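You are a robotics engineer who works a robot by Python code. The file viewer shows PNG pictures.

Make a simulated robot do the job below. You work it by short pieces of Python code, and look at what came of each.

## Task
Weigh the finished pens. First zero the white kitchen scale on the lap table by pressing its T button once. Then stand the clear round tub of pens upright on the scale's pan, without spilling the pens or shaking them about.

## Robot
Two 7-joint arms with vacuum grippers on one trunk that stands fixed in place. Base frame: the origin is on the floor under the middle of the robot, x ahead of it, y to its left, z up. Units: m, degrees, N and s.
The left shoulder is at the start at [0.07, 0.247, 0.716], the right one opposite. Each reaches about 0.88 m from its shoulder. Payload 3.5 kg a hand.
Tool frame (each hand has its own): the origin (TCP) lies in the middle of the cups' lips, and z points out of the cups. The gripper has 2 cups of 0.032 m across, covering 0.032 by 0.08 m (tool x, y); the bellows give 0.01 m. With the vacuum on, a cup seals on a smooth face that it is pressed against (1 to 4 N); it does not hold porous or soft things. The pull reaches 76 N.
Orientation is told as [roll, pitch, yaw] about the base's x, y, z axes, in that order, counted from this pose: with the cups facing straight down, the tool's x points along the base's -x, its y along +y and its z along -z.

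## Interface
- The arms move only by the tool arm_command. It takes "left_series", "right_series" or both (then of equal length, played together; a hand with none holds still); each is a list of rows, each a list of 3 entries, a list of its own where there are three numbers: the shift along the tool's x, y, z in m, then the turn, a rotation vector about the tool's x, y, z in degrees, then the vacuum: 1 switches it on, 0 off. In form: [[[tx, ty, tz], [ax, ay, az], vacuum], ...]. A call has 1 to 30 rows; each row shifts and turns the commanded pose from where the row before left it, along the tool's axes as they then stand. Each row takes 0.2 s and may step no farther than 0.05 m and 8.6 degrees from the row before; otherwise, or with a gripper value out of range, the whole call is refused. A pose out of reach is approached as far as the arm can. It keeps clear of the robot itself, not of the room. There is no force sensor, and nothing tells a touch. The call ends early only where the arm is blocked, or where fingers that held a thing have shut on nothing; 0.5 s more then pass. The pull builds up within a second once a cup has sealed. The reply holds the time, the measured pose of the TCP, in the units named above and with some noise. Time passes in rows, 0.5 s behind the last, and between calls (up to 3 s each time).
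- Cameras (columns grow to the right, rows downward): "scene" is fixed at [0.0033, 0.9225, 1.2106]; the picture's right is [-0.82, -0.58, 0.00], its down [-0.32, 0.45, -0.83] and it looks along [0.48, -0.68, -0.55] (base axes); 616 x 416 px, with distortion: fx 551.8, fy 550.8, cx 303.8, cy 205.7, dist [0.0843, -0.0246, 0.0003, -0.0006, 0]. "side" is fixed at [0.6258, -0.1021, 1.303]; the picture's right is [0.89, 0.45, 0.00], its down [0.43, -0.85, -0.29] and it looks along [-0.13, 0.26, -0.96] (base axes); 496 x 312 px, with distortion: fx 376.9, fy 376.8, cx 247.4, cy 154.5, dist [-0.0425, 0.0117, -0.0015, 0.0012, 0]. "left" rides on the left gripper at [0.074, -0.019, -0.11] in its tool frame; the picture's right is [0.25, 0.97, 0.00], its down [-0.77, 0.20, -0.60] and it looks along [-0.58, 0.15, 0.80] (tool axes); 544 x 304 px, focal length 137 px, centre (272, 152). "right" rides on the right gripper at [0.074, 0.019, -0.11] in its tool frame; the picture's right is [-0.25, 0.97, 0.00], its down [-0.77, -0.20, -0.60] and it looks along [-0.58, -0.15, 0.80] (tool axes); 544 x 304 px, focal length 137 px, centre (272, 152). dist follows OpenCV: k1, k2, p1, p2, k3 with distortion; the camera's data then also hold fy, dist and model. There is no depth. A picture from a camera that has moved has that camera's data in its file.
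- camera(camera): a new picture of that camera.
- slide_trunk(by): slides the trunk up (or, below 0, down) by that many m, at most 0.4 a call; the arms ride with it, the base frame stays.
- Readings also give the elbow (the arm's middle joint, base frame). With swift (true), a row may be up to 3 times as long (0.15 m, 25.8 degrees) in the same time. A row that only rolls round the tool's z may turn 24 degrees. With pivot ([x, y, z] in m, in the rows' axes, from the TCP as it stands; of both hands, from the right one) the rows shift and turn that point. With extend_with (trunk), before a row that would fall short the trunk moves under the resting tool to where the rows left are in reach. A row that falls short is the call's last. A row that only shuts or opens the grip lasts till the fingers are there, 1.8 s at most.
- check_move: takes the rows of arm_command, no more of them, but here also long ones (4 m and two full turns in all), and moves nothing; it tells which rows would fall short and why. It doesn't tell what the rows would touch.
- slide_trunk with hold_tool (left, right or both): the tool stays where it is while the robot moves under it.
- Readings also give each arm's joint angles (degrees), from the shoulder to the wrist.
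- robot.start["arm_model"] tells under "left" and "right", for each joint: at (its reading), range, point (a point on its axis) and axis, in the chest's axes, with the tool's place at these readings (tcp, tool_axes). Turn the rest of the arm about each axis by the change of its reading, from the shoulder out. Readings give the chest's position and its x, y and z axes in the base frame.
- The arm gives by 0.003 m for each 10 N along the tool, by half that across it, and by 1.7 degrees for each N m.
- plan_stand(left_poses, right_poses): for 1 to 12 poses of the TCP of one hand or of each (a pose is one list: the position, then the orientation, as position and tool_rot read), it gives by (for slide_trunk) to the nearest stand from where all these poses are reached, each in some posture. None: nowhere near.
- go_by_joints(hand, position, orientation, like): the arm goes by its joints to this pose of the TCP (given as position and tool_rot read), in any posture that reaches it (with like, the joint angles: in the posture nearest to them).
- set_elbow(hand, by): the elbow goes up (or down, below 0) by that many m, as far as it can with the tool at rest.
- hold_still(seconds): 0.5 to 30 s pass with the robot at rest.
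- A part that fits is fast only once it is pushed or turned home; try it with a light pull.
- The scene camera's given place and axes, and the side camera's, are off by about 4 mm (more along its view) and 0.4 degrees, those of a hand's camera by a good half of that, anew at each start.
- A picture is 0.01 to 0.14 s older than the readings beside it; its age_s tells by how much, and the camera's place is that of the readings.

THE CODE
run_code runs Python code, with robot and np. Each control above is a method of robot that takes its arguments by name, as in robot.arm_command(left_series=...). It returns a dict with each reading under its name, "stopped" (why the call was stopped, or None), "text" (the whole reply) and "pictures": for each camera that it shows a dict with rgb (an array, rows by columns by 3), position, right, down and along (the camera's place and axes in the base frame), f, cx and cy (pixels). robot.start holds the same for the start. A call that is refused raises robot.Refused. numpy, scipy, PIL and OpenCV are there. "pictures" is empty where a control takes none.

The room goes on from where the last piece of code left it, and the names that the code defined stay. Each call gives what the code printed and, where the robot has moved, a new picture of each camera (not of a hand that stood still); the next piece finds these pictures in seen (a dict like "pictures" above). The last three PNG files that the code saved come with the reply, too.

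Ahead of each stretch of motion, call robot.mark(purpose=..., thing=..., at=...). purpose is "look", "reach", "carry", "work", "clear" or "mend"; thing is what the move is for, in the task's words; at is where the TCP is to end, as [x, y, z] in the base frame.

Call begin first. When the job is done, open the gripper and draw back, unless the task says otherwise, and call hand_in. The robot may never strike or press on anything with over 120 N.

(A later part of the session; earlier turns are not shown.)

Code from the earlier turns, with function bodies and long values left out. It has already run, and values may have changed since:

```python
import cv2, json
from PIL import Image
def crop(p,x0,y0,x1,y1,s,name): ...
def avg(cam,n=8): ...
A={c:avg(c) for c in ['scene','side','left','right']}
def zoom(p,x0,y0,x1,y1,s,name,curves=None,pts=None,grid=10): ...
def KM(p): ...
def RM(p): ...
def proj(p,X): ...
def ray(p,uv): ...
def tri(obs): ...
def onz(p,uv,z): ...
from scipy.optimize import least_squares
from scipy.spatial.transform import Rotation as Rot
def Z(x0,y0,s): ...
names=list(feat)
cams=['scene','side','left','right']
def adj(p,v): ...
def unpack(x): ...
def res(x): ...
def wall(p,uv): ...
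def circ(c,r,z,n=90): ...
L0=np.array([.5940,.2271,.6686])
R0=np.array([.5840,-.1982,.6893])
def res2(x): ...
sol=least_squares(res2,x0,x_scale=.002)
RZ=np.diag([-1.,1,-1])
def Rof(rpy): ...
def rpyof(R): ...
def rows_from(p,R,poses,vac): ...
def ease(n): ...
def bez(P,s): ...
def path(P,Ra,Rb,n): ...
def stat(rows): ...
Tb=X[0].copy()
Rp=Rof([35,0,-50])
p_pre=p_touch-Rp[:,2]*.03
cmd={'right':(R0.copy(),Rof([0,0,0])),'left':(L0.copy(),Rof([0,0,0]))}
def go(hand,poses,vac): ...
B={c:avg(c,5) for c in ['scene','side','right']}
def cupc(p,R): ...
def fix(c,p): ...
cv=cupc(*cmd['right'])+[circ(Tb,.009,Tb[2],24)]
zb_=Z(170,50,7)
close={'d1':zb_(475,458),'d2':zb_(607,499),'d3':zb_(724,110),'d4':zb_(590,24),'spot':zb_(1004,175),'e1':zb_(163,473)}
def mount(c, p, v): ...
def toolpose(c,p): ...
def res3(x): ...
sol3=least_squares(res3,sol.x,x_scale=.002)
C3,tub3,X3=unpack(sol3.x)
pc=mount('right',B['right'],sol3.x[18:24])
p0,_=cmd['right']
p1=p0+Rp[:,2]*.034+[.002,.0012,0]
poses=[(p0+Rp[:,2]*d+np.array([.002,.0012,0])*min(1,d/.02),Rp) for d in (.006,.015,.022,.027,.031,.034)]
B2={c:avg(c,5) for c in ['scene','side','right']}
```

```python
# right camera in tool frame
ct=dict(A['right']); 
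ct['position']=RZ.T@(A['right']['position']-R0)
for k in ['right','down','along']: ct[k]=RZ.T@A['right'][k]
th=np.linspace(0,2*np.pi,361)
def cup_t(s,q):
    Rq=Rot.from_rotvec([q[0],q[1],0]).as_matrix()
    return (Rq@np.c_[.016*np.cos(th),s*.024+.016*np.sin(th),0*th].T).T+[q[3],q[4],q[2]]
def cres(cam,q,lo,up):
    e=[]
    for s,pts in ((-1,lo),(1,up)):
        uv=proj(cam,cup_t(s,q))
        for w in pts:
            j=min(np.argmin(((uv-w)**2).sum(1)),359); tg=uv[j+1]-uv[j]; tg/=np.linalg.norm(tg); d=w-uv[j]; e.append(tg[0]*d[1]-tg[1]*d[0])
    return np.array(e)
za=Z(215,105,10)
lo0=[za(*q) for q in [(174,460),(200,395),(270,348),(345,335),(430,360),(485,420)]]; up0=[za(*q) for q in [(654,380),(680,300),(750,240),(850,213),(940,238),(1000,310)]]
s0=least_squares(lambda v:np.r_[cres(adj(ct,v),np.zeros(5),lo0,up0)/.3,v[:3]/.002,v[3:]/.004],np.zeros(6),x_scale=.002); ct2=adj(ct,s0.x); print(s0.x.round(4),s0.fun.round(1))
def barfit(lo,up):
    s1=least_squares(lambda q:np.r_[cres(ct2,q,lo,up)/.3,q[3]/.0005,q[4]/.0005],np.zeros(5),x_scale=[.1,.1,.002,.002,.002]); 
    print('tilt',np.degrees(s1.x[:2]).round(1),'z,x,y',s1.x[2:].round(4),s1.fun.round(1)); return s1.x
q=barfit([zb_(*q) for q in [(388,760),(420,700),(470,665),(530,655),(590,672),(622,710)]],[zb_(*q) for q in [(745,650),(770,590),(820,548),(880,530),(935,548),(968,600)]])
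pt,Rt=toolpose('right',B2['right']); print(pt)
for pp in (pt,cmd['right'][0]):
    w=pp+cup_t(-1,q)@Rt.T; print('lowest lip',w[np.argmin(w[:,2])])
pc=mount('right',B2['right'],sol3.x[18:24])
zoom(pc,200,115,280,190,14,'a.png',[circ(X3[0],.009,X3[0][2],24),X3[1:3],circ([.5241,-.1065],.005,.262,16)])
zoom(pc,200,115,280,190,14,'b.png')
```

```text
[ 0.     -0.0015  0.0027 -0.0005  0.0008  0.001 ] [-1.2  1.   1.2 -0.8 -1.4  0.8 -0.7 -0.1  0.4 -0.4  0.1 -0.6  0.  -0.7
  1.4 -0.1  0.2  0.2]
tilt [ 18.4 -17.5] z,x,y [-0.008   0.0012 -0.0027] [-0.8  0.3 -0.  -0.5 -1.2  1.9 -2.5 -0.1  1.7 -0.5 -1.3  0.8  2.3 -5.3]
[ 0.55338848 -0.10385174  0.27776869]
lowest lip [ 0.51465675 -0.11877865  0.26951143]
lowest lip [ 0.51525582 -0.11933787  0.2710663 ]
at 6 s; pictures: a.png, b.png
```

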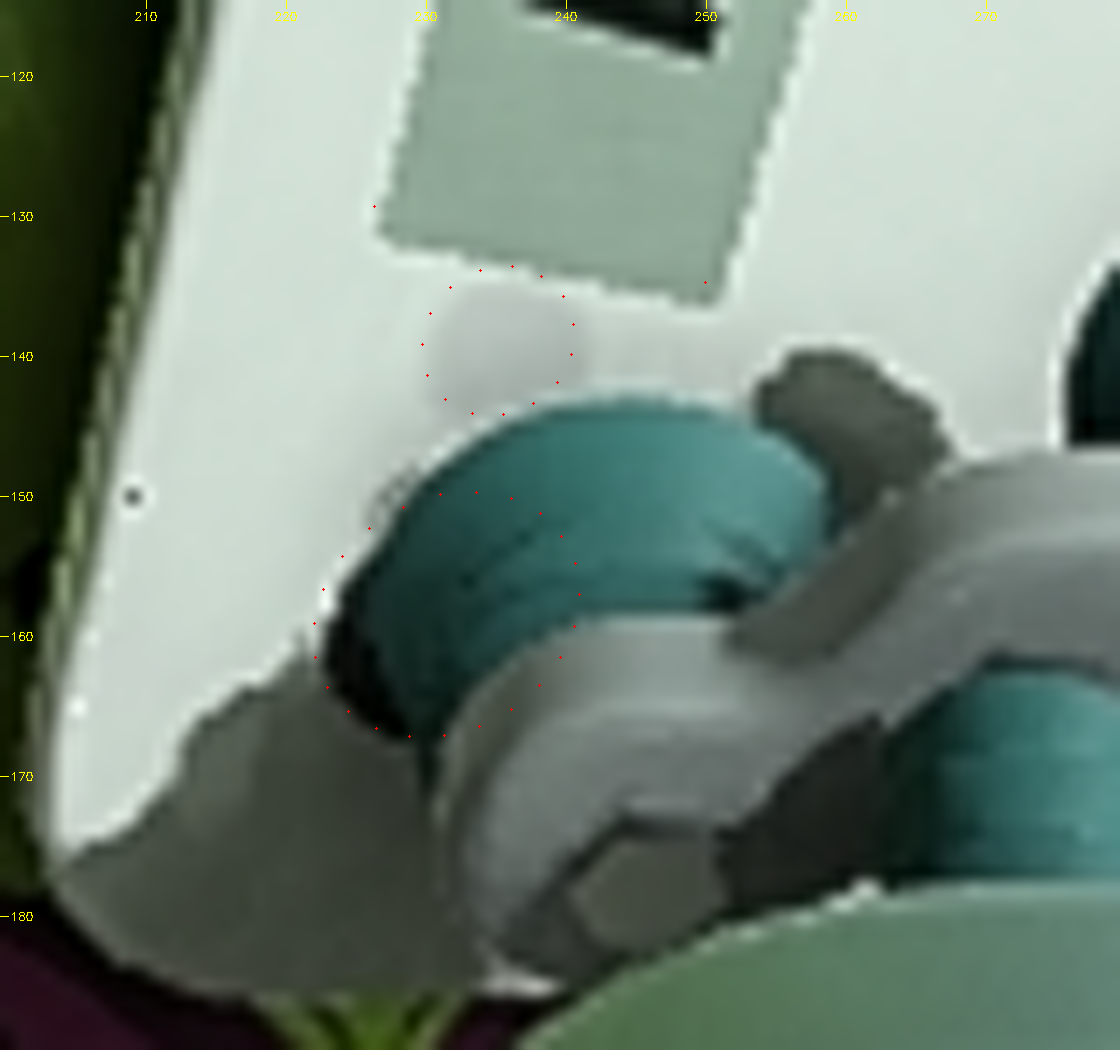

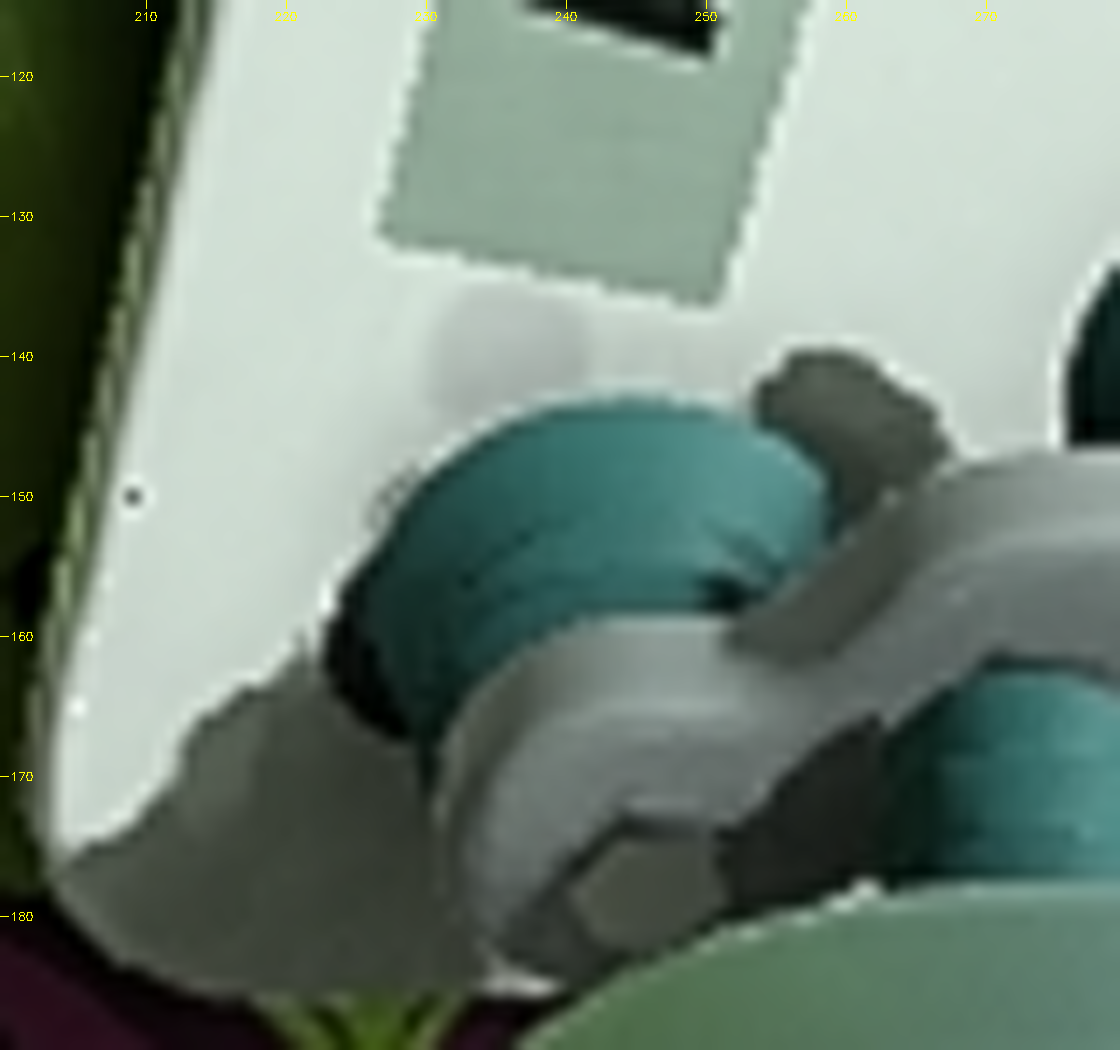

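```python
def cup_t(s,q):
    Rq=Rot.from_rotvec([q[0],q[1],0]).as_matrix(); pv=np.array([0,0,-q[3]])
    return (Rq@(np.c_[.016*np.cos(th),s*.024+.016*np.sin(th),0*th]-pv).T).T+pv+[0,0,q[2]]
def barfit(lo,up,h=(.02,.02)):
    s1=least_squares(lambda q:np.r_[cres(ct2,q,lo,up)/.3,q[1]/.05,(q[3]-h[0])/h[1]],[.1,0,0,.02],x_scale=[.1,.1,.002,.002]); 
    print('tilt',np.degrees(s1.x[:2]).round(1),'z,h',s1.x[2:].round(4),s1.fun.round(1)); return s1.x
q=barfit([zb_(*q) for q in [(388,760),(420,700),(470,665),(530,655),(590,672),(622,710)]],[zb_(*q) for q in [(745,650),(770,590),(820,548),(880,530),(935,548),(968,600)]])
for pp in (pt,cmd['right'][0]):
    for s in (-1,1):
        w=pp+cup_t(s,q)@Rt.T; print('lowest lip',s,w[np.argmin(w[:,2])])
pp=cmd['right'][0]
zoom(fix('scene',B2['scene']),330,225,390,275,16,'b.png',[(pp+cup_t(s,q)@Rt.T)[::10] for s in (-1,1)])
```

```text
tilt [12.   1.9] z,h [-0.0034  0.0201] [-2.   1.3 -0.5 -1.5 -1.4  1.9  1.5  1.3  0.5 -1.1  0.3  0.6  0.7  0. ]
lowest lip -1 [ 0.52130788 -0.13159306  0.26295944]
lowest lip 1 [ 0.55504008 -0.10300189  0.28163254]
lowest lip -1 [ 0.52190695 -0.13215228  0.26451432]
lowest lip 1 [ 0.55563915 -0.10356111  0.28318741]
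at 6 s; pictures: b.png
```

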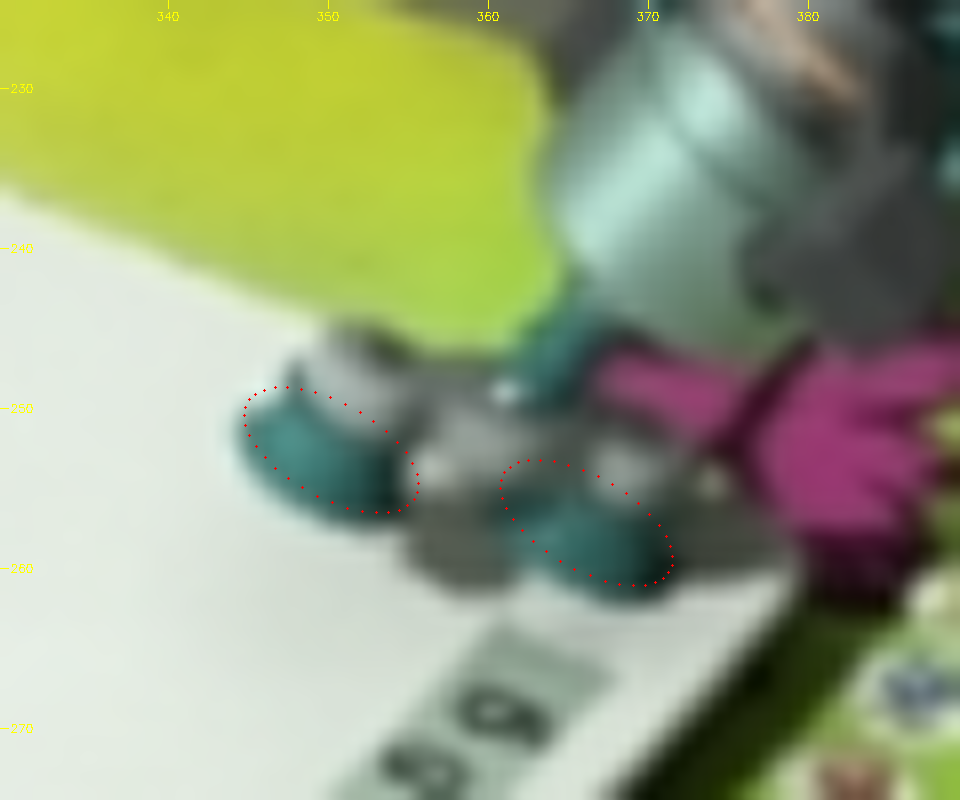

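```python
p0,_=cmd['right']
hd=np.array([np.cos(np.radians(40)),np.sin(np.radians(40)),0])
dv=Rp[:,2]*.005+hd*.002
robot.mark(purpose='work',thing="scale's T button",at=(p0+dv).tolist())
r=go('right',[(p0+dv*s,Rp) for s in (.5,1)],0)
B3={c:avg(c,5) for c in ['scene','side','right']}
zoom(B3['right'],170,50,330,190,7,'a.png')
zoom(fix('scene',B3['scene']),330,225,390,275,16,'b.png')
print(toolpose('right',B3['right'])[0])
```

```text
(np.float64(0.0031808618614701765), np.float64(0.0)) None
time_s: 6.3
left_position: [0.5946, 0.227, 0.6689]
left_tool_rot: [0.1, 0.0, 0.0]
left_joint angles: [146.5, -0.3, 3.4, 88.0, 3.1, -58.5, 0.4]
left_elbow: [0.2916, 0.2406, 0.9977]
right_position: [0.5563, -0.1008, 0.2749]
right_tool_rot: [34.8, -0.1, -50.1]
right_joint angles: [85.8, 25.5, 46.1, 96.8, 12.0, 23.6, 19.8]
right_elbow: [0.3993, -0.3776, 0.6714]
right joints allow a turn about the tool's z of: [200.0, -240.0]
trunk travel left (down, up): [-0.212, 0.628]
chest position: [0.0011, 0.001, 0.7264]
chest axes: [[1.0, -0.0003, 0.0002], [0.0003, 1.0, 0.0], [-0.0002, 0.0, 1.0]]
aim [ 0.5577 -0.1013  0.2752] [ 35.   0. -50.]
[ 0.55575206 -0.10066143  0.27433131]
at 6 s; pictures: scene, right, side, a.png, b.png
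```

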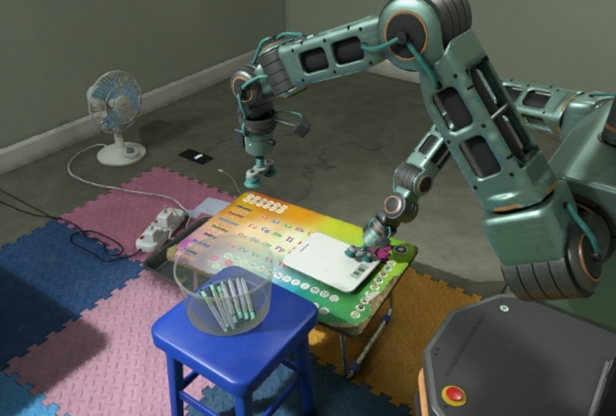

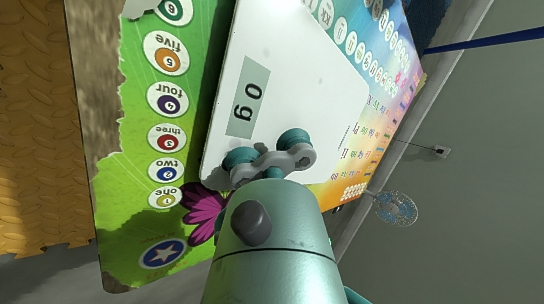

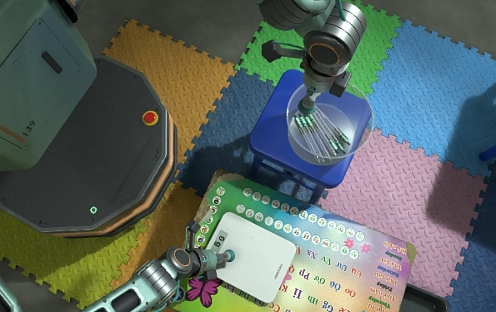

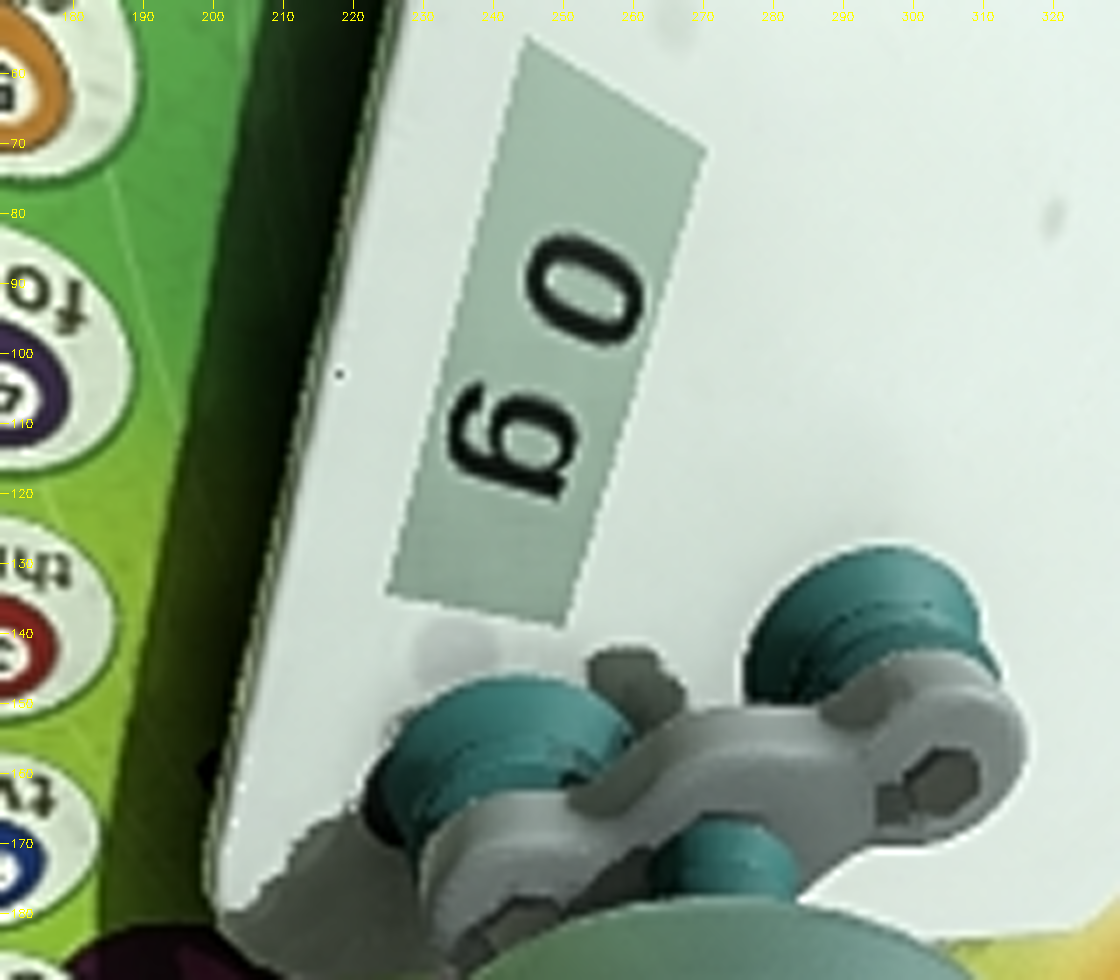

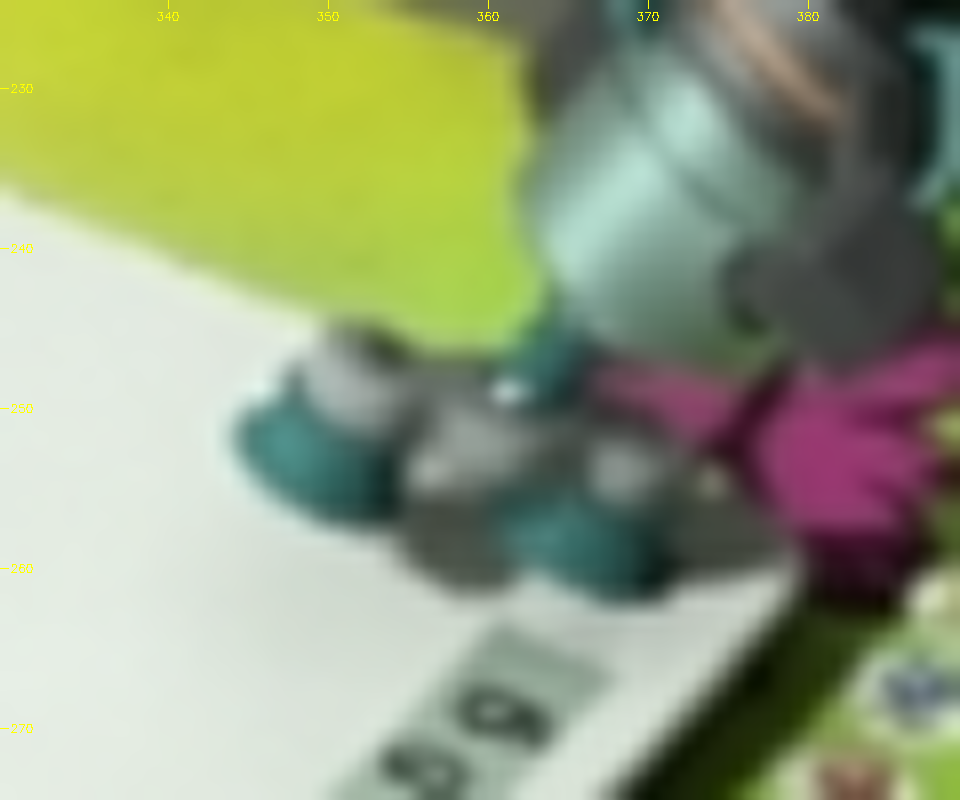

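```python
q3=barfit([zb_(*q) for q in [(382,770),(410,720),(460,687),(530,676),(590,692),(630,730)]],[zb_(*q) for q in [(745,665),(770,607),(820,565),(880,546),(940,564),(975,615)]])
pt,Rt=toolpose('right',B3['right'])
for s in (-1,1):
    w=pt+cup_t(s,q3)@Rt.T; print('lowest lip',s,w[np.argmin(w[:,2])])
# pose of the camera relative to the scale from the display's corners
for Bx,qq,obs in ((B2,q,[(398,572),(568,610),(709,146),(533,34),(1043,212)]),(B3,q3,[(385,593),(563,629),(709,150),(526,35),(1054,218)])):
    pt,Rt=toolpose('right',Bx['right'])
    f=lambda d:np.ravel([proj(ct2,(X3[i+1]-pt-d)@Rt)[0]-zb_(*o) for i,o in enumerate(obs)])
    s_=least_squares(f,np.zeros(3),x_scale=.001); print(s_.x.round(4),s_.fun.round(1), pt+s_.x)
    w=pt+s_.x+cup_t(-1,qq)@Rt.T; print('lowest lip vs button',(w[np.argmin(w[:,2])]-X3[0]).round(4))
g=dict(ct2); g['rgb']=(255*(B3['right']['rgb']/255.)**.55).astype(np.uint8)
zoom(g,205,130,265,185,18,'a.png',[cup_t(-1,q3)[::8],(circ(X3[0],.009,X3[0][2],40)-pt-s_.x)@Rt])
zoom(g,205,130,265,185,18,'b.png')
```

```text
tilt [12.1  1.2] z,h [-0.0072  0.0193] [-2.   0.2  0.4 -0.1 -0.9 -1.4  0.4  0.6  0.5 -0.6  1.   0.5  0.4 -0. ]
lowest lip -1 [ 0.5217642  -0.12948658  0.26288256]
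lowest lip 1 [ 0.55561998 -0.10090593  0.28134693]
[ 0.0017  0.0011 -0.0016] [ 0.4  0.2 -0.3 -0.1 -0.5 -0.4  0.   0.4  0.5 -0.2] [ 0.55512029 -0.10279871  0.27618997]
lowest lip vs button [-0.0029 -0.0048 -0.0007]
[ 0.0017 -0.0003 -0.0024] [ 0.5  0.2 -0.3 -0.  -0.5 -0.3 -0.1  0.3  0.4 -0.3] [ 0.55745034 -0.1009994   0.27188566]
lowest lip vs button [-0.0024 -0.0041 -0.0016]
at 6 s; pictures: a.png, b.png
```

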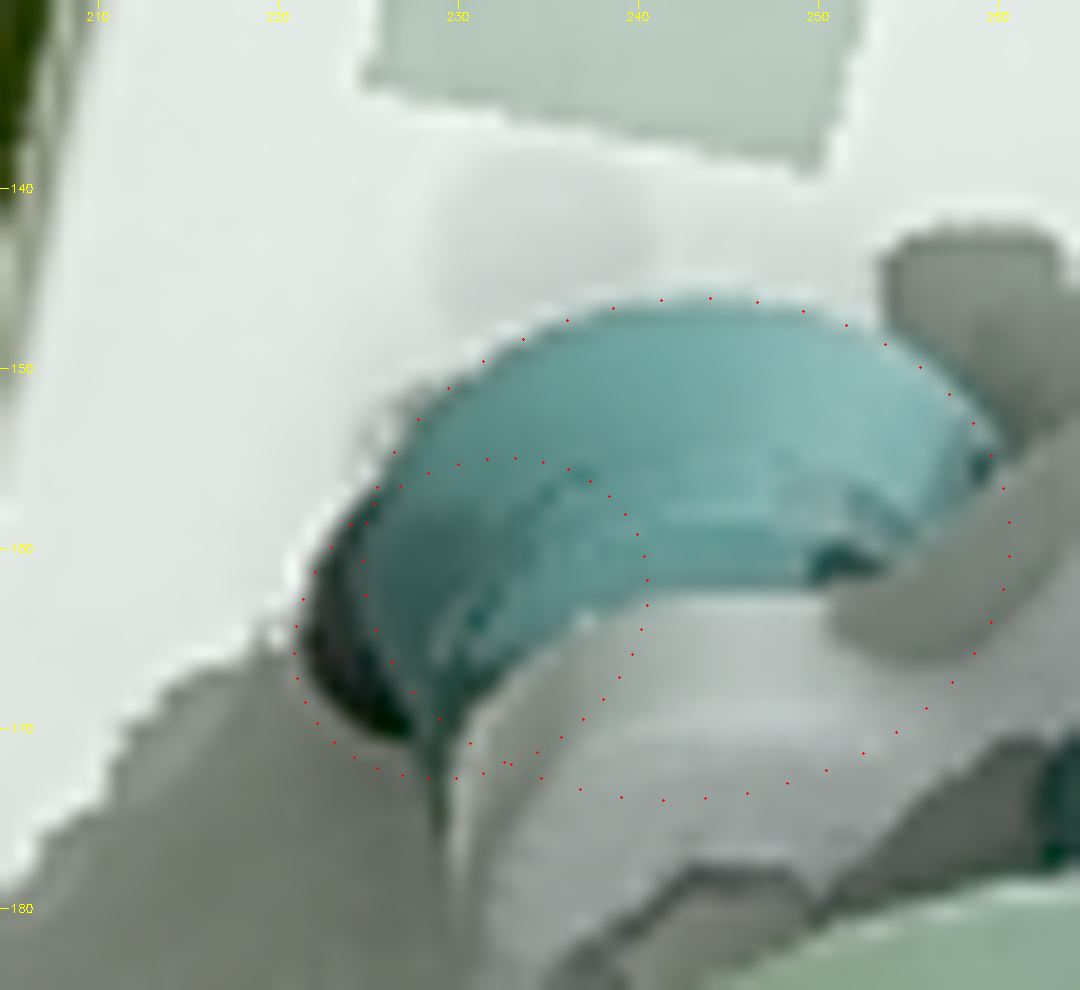

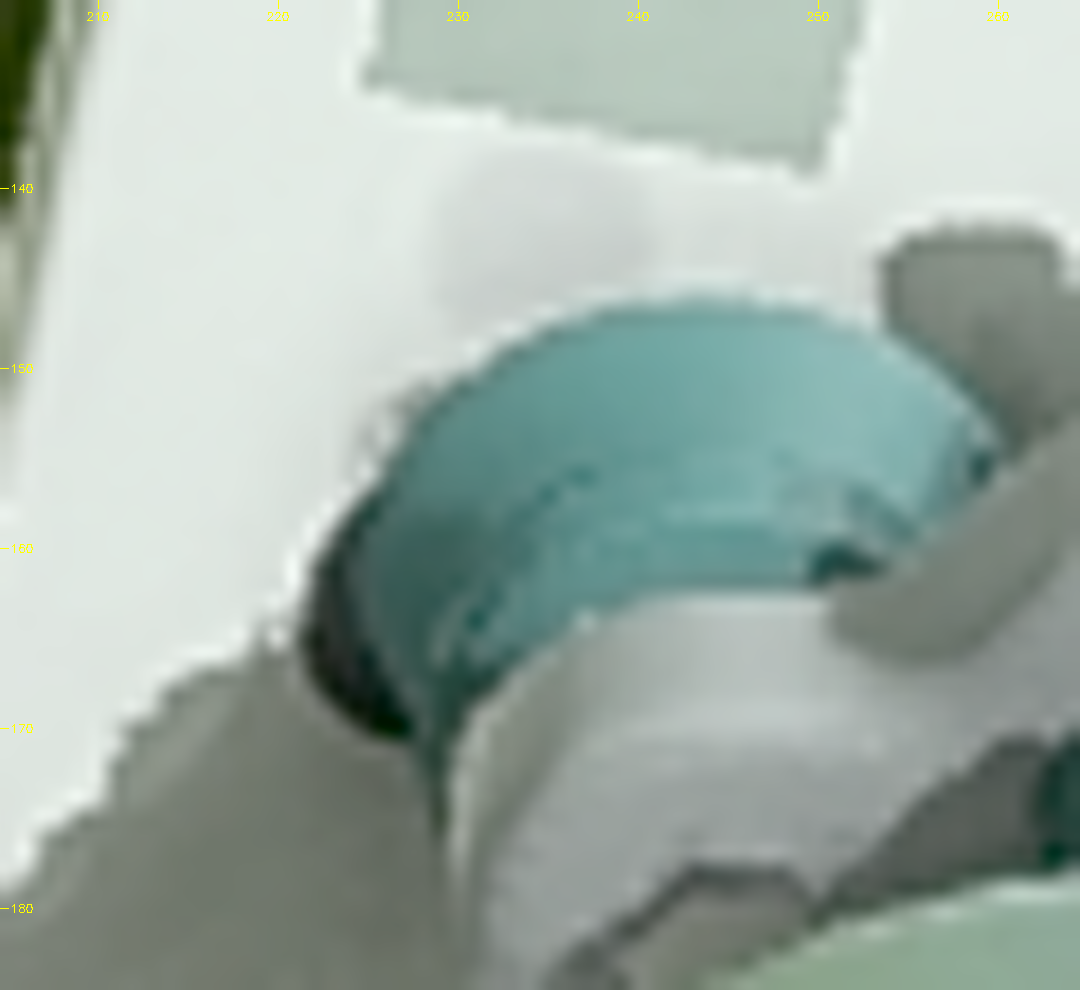

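```python
p0,_=cmd['right']
dv=Rp[:,2]*.005
robot.mark(purpose='work',thing="scale's T button",at=(p0+dv).tolist())
r=go('right',[(p0+dv*s,Rp) for s in (.5,1)],0)
B4={c:avg(c,5) for c in ['scene','side','right']}
zoom(B4['right'],170,50,330,190,7,'a.png')
zoom(fix('scene',B4['scene']),330,225,390,275,16,'b.png')
print(toolpose('right',B4['right'])[0])
g=dict(ct2); g['rgb']=(255*(B4['right']['rgb']/255.)**.55).astype(np.uint8)
zoom(g,205,130,265,185,18,'c.png')
```

```text
(np.float64(0.002500000000000028), np.float64(0.0)) None
time_s: 7.0
left_position: [0.5943, 0.2272, 0.6692]
left_tool_rot: [0.1, 0.0, 0.0]
left_joint angles: [146.5, -0.3, 3.4, 88.0, 3.1, -58.5, 0.4]
left_elbow: [0.2916, 0.2406, 0.9977]
right_position: [0.5575, -0.0996, 0.2728]
right_tool_rot: [34.7, -0.1, -50.1]
right_joint angles: [85.5, 25.1, 46.1, 96.0, 12.0, 23.2, 19.9]
right_elbow: [0.4002, -0.378, 0.6666]
right joints allow a turn about the tool's z of: [200.0, -240.0]
trunk travel left (down, up): [-0.212, 0.628]
chest position: [-0.0009, 0.0006, 0.7267]
chest axes: [[1.0, -0.0002, 0.0006], [0.0002, 1.0, -0.0001], [-0.0006, 0.0001, 1.0]]
aim [ 0.5599 -0.0994  0.2711] [ 35.   0. -50.]
[ 0.55776893 -0.09892575  0.27297383]
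at 7 s; pictures: scene, side, a.png, b.png, c.png
```

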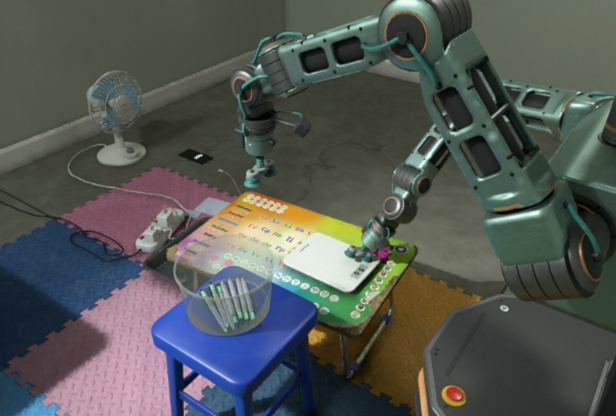

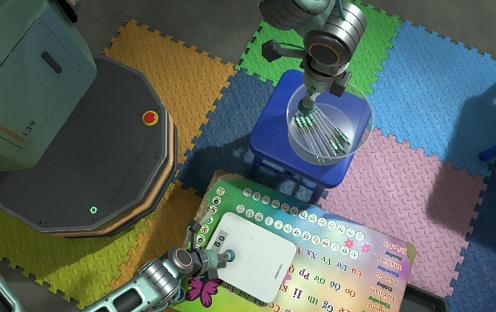

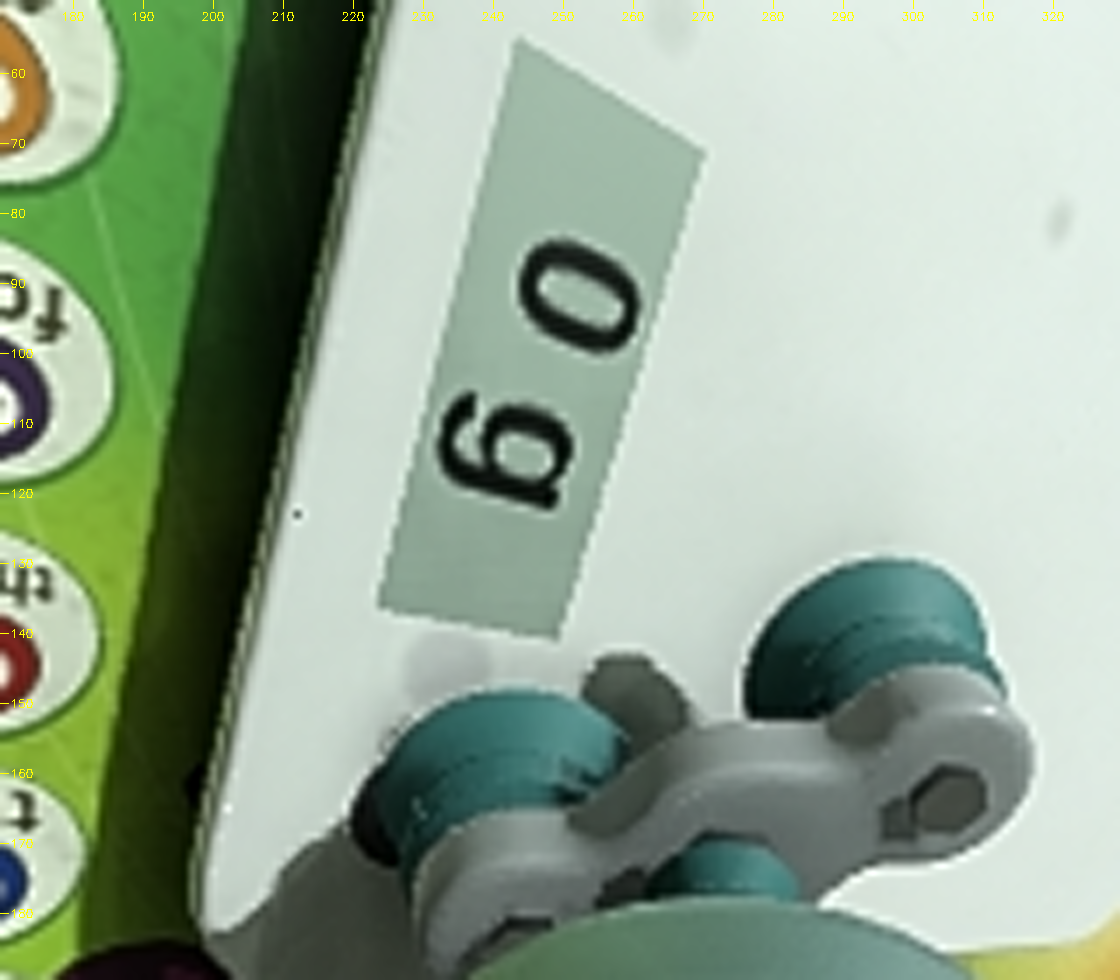

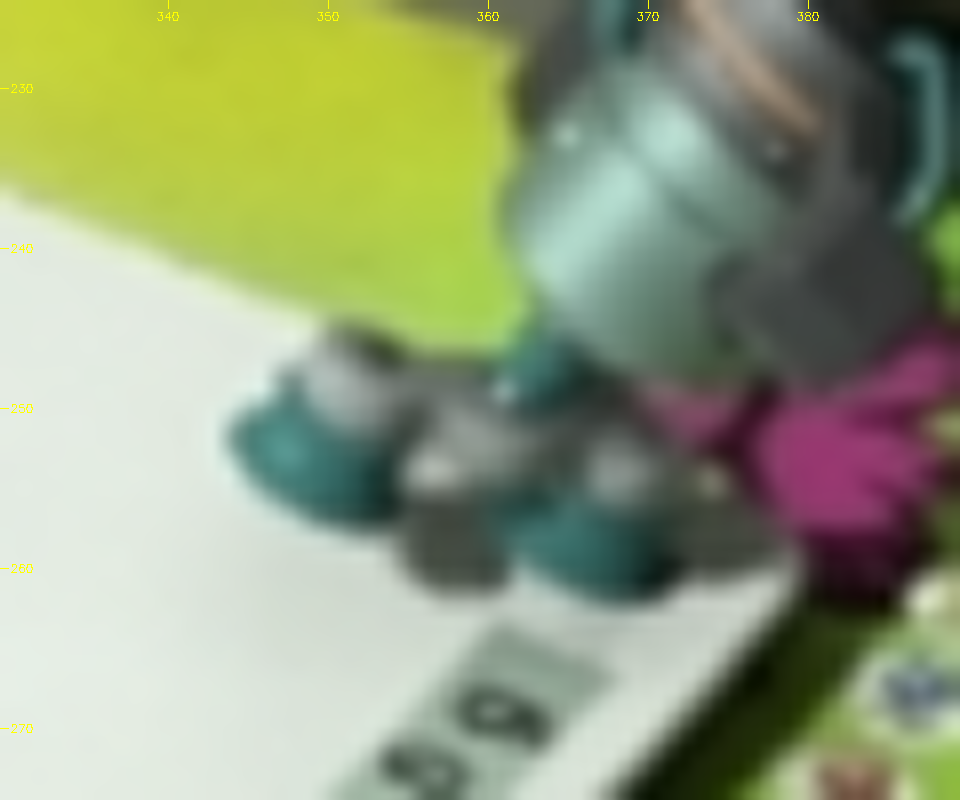

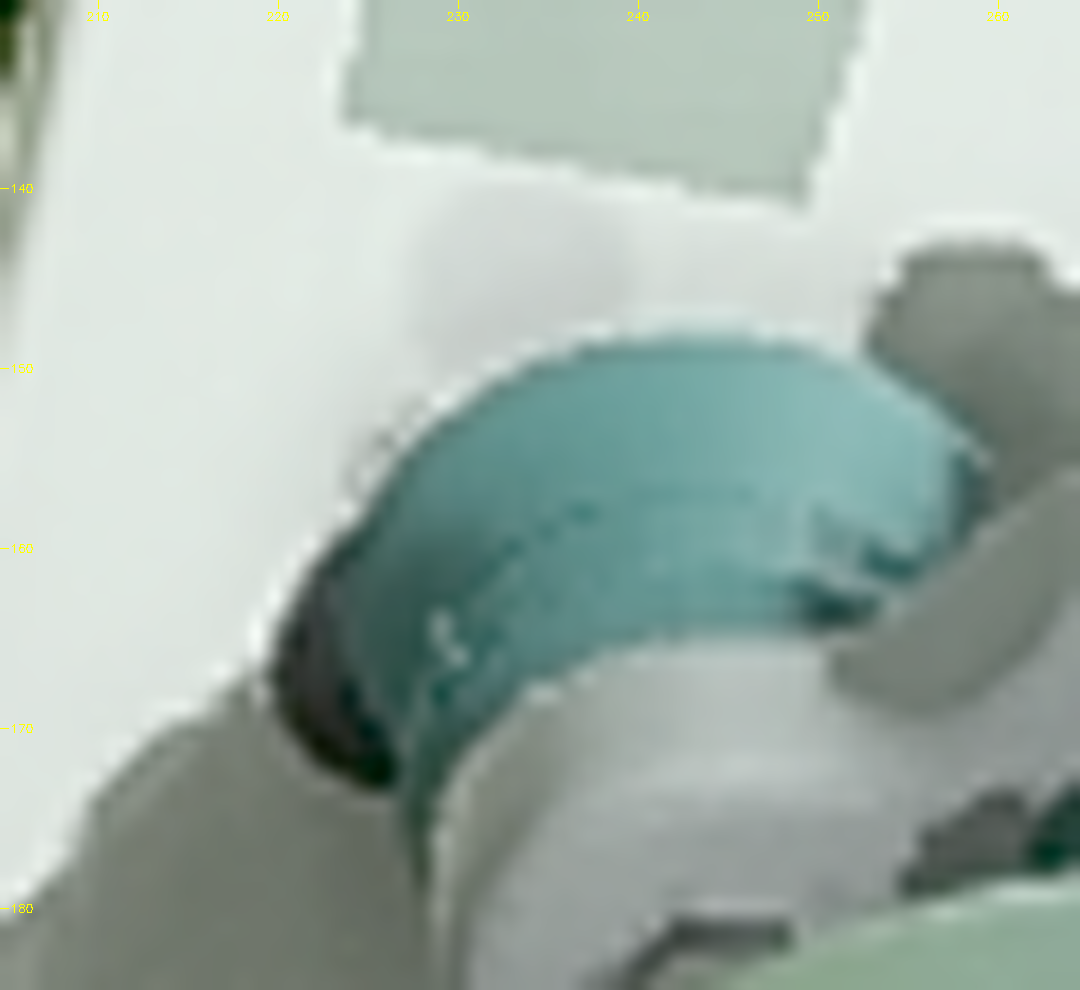

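```python
zz=.2621
gx,gy=np.meshgrid(np.linspace(.495,.555,480),np.linspace(-.085,-.165,640))
G=np.c_[gx.ravel(),gy.ravel(),np.full(gx.size,zz)]
def rect(p):
    uv=proj(p,G).astype(np.float32)
    return cv2.remap(p['rgb'],uv[:,0].reshape(gx.shape),uv[:,1].reshape(gx.shape),cv2.INTER_CUBIC)
def locate(p,obs):
    pc=mount('right',p,sol3.x[18:24])
    f=lambda d:np.ravel([proj(adj(pc,np.r_[d,0,0,0]),X3[i+1])[0]-o for i,o in enumerate(obs)])*np.repeat([3,3,1,1,1],2)[:2*len(obs)]
    s_=least_squares(f,np.zeros(3),x_scale=.001); print(s_.x.round(4)); return adj(pc,np.r_[s_.x,0,0,0])
ims=[]
for Bx,obs in ((B,[(475,458),(607,499),(724,110),(590,24),(1004,175)]),(B2,[(398,572),(568,610),(709,146),(533,34),(1043,212)]),(B3,[(385,593),(563,629),(709,150),(526,35),(1054,218)]),(B4,[(376,606),(558,641),(708,152),(518,36),(1060,222)])):
    im=rect(locate(Bx['right'],[zb_(*o) for o in obs])); im=(255*(im/255.)**.7).astype(np.uint8)
    for k in range(0,640,40): im[k,::4]=(255,0,0)
    for k in range(0,480,40): im[::4,k]=(255,0,0)
    ims.append(im)
Image.fromarray(np.hstack(ims)).save('a.png')
ims=[]
for c in cams:
    im=rect(C3[c])
    for k in range(0,640,40): im[k,::4]=(255,0,0)
    for k in range(0,480,40): im[::4,k]=(255,0,0)
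    ims.append(im)
Image.fromarray(np.hstack(ims)).save('b.png')
```

```text
[ 0.0005  0.0002 -0.0014]
[-0.0004  0.0015 -0.001 ]
[-0.0004  0.0001 -0.0019]
[-0.0009 -0.0005 -0.0029]
at 7 s; pictures: a.png, b.png
```

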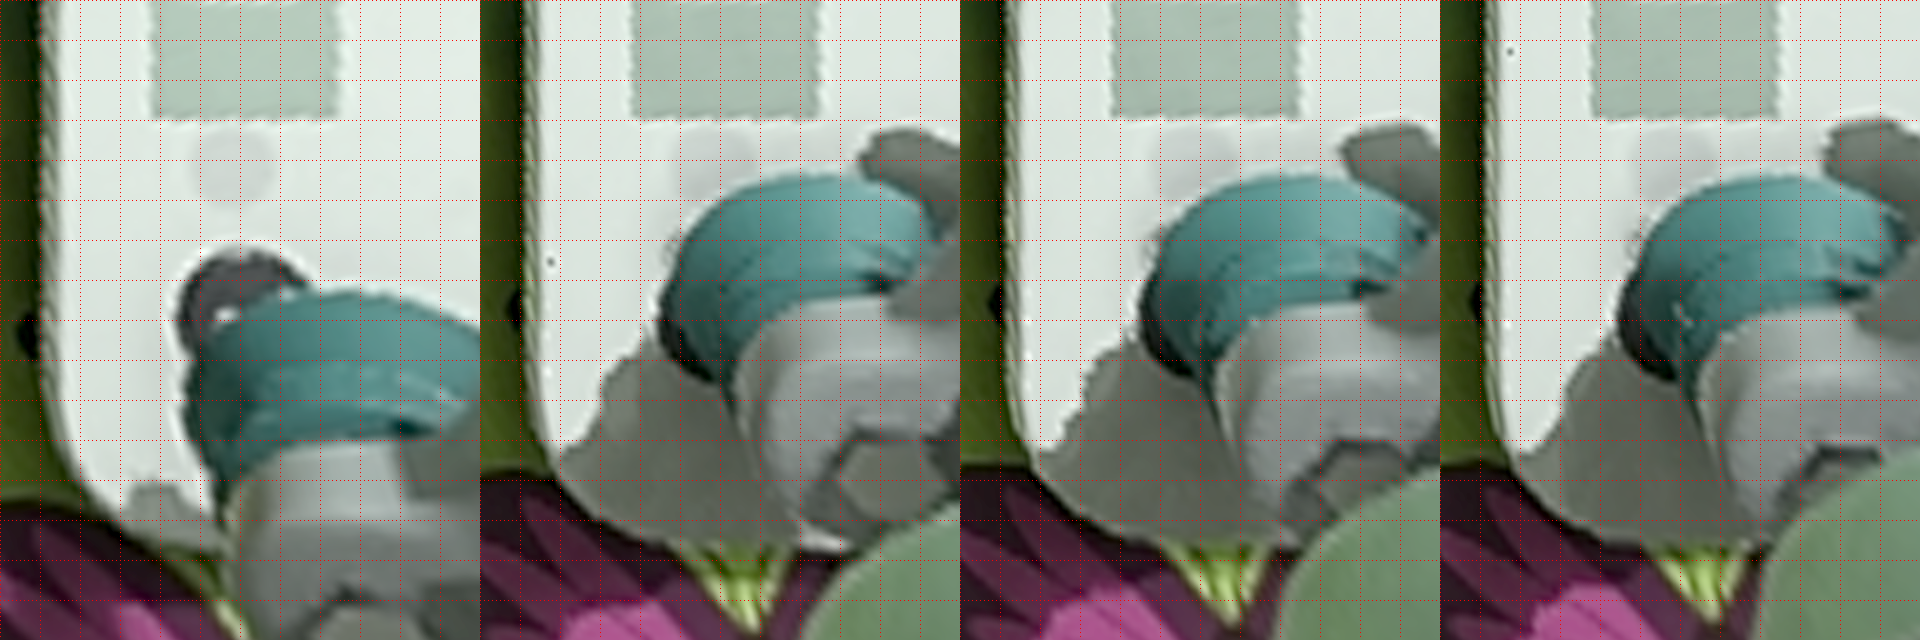

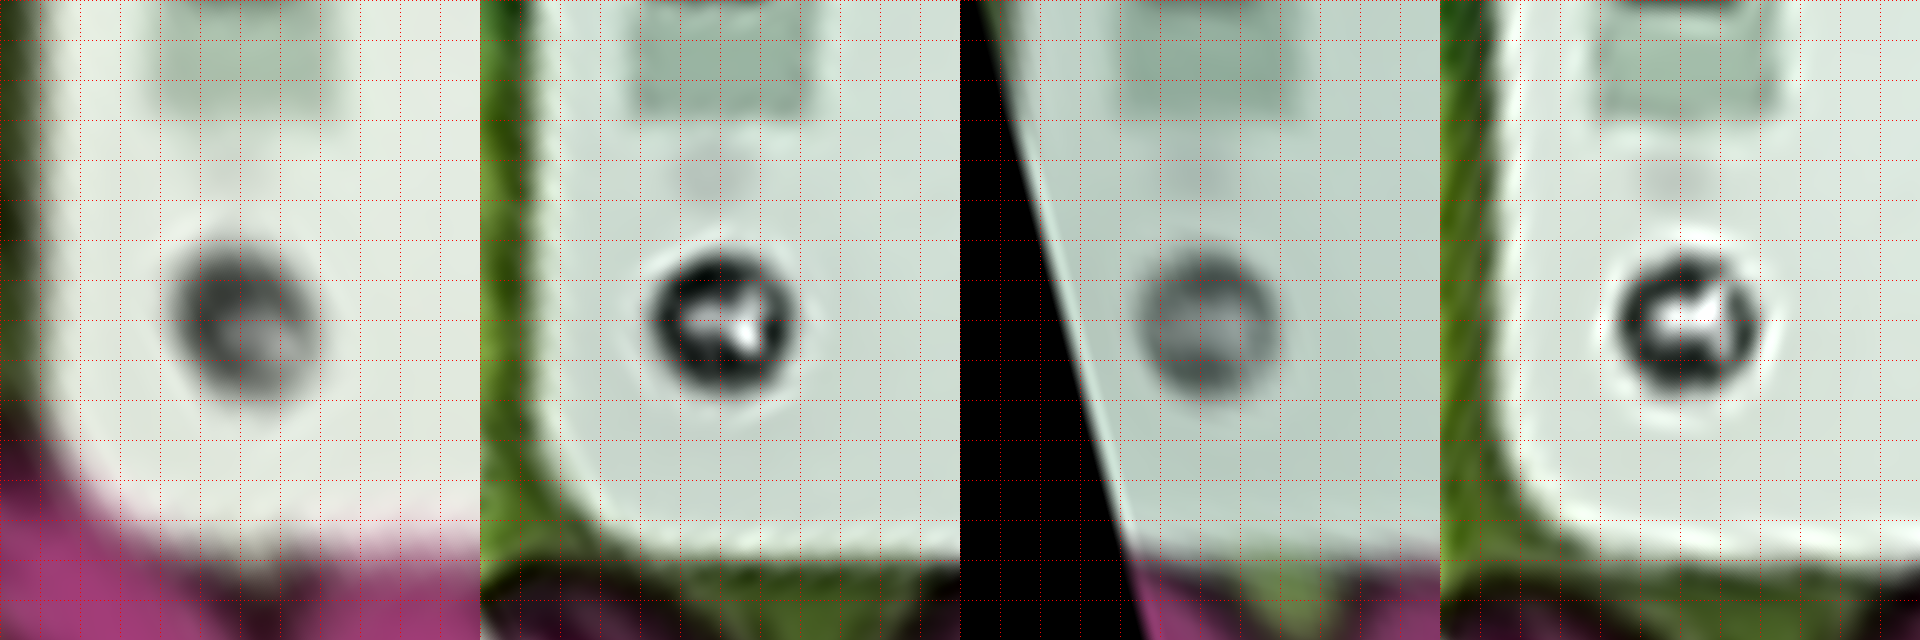

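```python
tc=np.array([.644,.2963]); zst=.3597; zg=.4245; rg=.0947
def U(y): return np.array([np.cos(np.radians(y)),np.sin(np.radians(y)),0])
def grip(c,zbase,yaw,extra=0,push=0):
    Rn=Rof([95.6,0,yaw-90]); p=np.array([c[0],c[1],zbase+zg-zst])-U(yaw)*(rg-push)
    pv=p-Rn[:,2]*.02; Rx=Rof([95.6+extra,0,yaw-90]); return pv+Rx[:,2]*.02,Rx
pan=np.array([.632,-.0702])
p0,_=cmd['right']
p_up=p0-Rp[:,2]*.03+np.array([0,.012,.02]); R_up=Rof([42,0,-49])
seq=[(p_up,R_up),grip(tc,zst,50,0,-.03),grip(tc,zst,50),grip(tc,zst,50,12),grip(tc,zst+.04,50,12),grip(pan,zst+.04,25,12),grip(pan,.261,25,12),grip(pan,.261,25,0),grip(pan,.31,25,0,-.05)]
print(robot.check_move(right_series=rows_from(*cmd['right'],seq,0))['text'])
robot.mark(purpose='clear',thing="scale's T button",at=p_up.tolist())
poses=[(p0-Rp[:,2]*.006,Rp),(p0-Rp[:,2]*.02-hd*.002,Rp),(p0-Rp[:,2]*.028+np.array([0,.003,.008]),Rof([38,0,-49.6])),(p_up,R_up)]
r=go('right',poses,0)
B5={c:avg(c,5) for c in ['scene','side','right']}
zoom(B5['right'],170,50,330,190,7,'a.png')
zoom(fix('scene',B5['scene']),330,225,390,275,16,'b.png')
```

```text
every row is in reach
(np.float64(0.015970176466528634), np.float64(4.04473160685509)) None
time_s: 8.2
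left_position: [0.5948, 0.227, 0.6688]
left_tool_rot: [0.1, 0.0, 0.0]
left_joint angles: [146.5, -0.3, 3.4, 88.0, 3.0, -58.6, 0.4]
left_elbow: [0.2916, 0.2406, 0.9977]
right_position: [0.5442, -0.0984, 0.3158]
right_tool_rot: [41.8, -0.3, -49.0]
right_joint angles: [88.4, 30.6, 45.4, 105.4, 4.5, 28.8, 14.1]
right_elbow: [0.3863, -0.4077, 0.6827]
right joints allow a turn about the tool's z of: [180.0, -230.0]
trunk travel left (down, up): [-0.212, 0.628]
chest position: [-0.0004, 0.0005, 0.7266]
chest axes: [[1.0, 0.0001, -0.0002], [-0.0001, 1.0, 0.0], [0.0002, 0.0, 1.0]]
aim [ 0.5467 -0.0985  0.3157] [ 42.  -0. -49.]
at 8 s; pictures: scene, right, side, a.png, b.png
```

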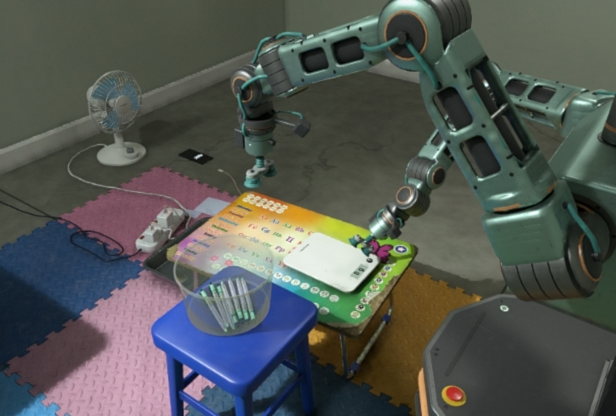

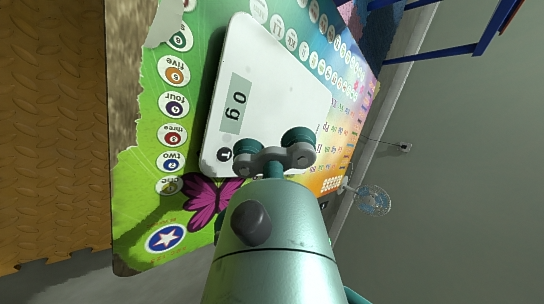

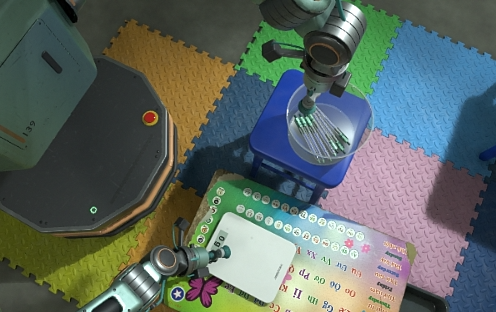

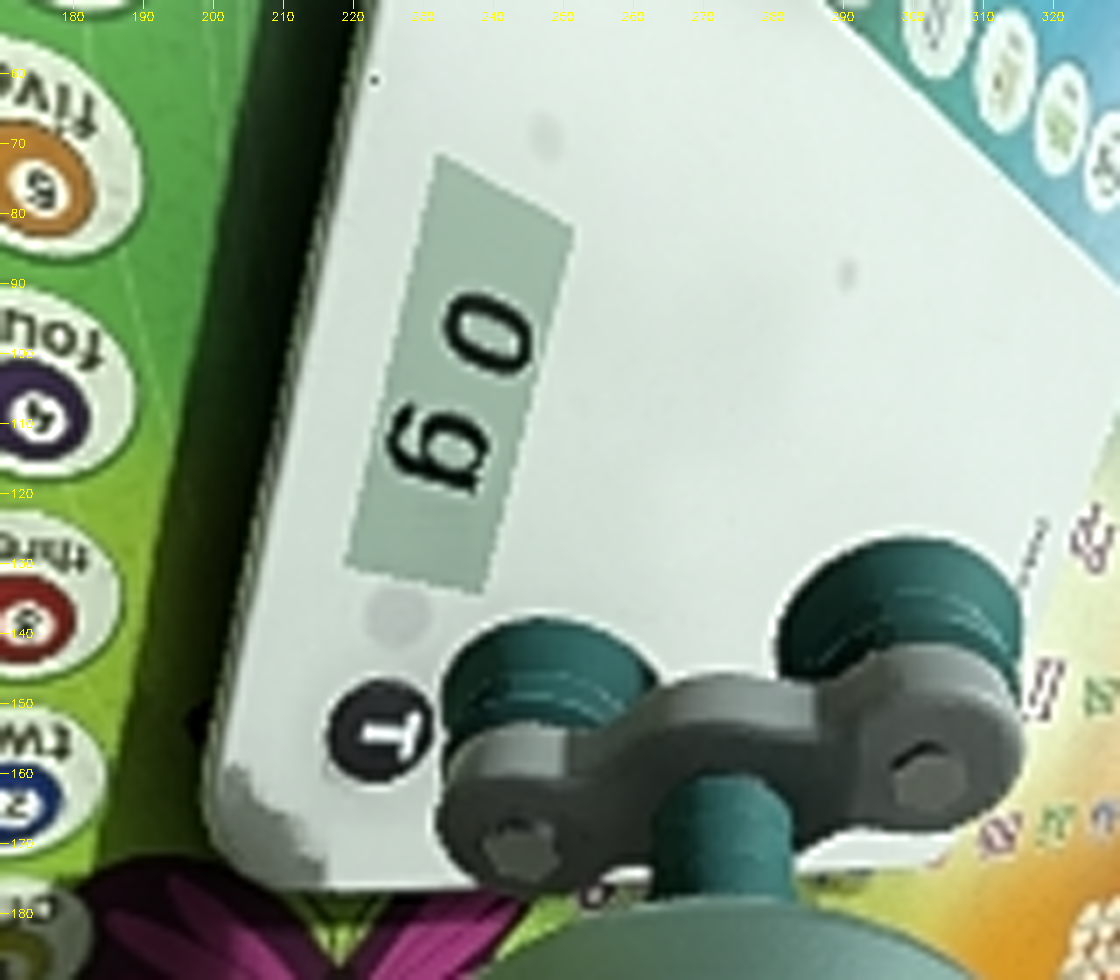

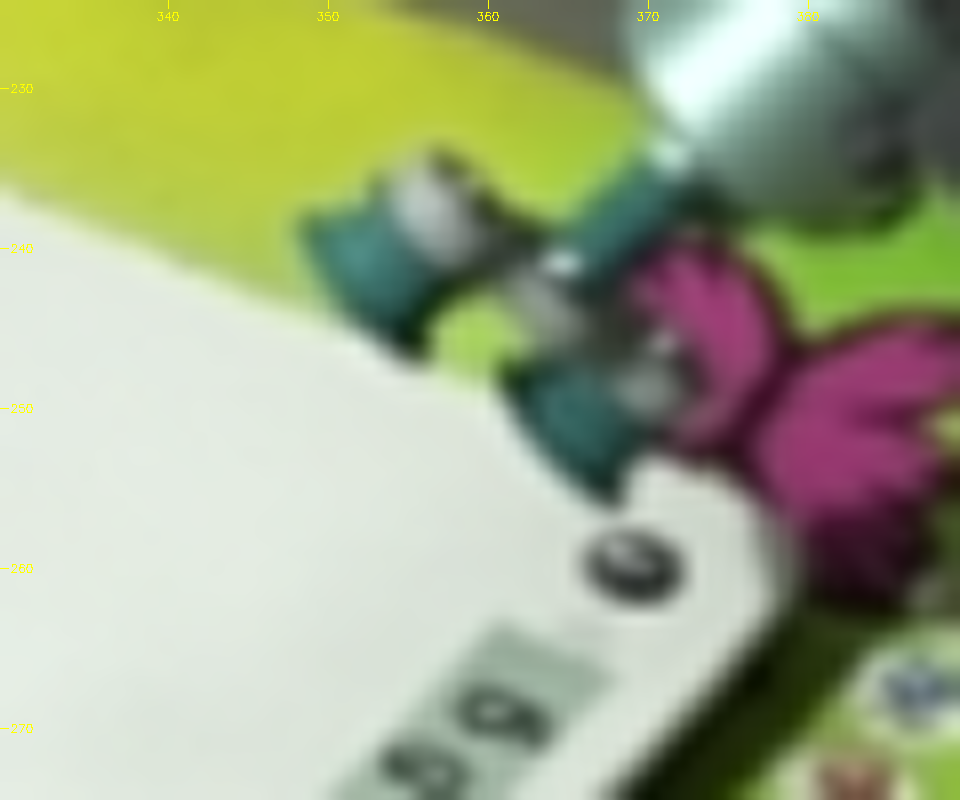

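```python
ims=[]
for Bx,obs in ((B5,[(344,566),(481,596),(575,229),(438,152),(848,273)]),(B2,[(398,572),(568,610),(709,146),(533,34),(1043,212)]),(B4,[(376,606),(558,641),(708,152),(518,36),(1060,222)])):
    pl=locate(Bx['right'],[zb_(*o) for o in obs]); print('view',(X3[0]-pl['position']).round(3))
    im=rect(pl); im=(255*(im/255.)**.6).astype(np.uint8)
    if Bx is B5:
        m=(im.mean(2)<178).astype(np.uint8); m[:,325:]=0; m[420:]=0; m[:,:150]=0; m[:230]=0
        cs,_=cv2.findContours(m,cv2.RETR_EXTERNAL,cv2.CHAIN_APPROX_NONE); cn=max(cs,key=len)[:,0]
        print(cn.min(0),cn.max(0))
    im[cn[::3,1],cn[::3,0]]=(255,0,0)
    ims.append(cv2.resize(im[80:600,30:360],None,fx=2,fy=2))
Image.fromarray(np.hstack(ims)).save('a.png')
```

```text
[-0.      0.0001 -0.0017]
view [ 0.071 -0.045 -0.142]
[175 246] [322 390]
[-0.0004  0.0015 -0.001 ]
view [ 0.053 -0.05  -0.112]
[-0.0009 -0.0005 -0.0029]
view [ 0.049 -0.053 -0.106]
at 8 s; pictures: a.png
```

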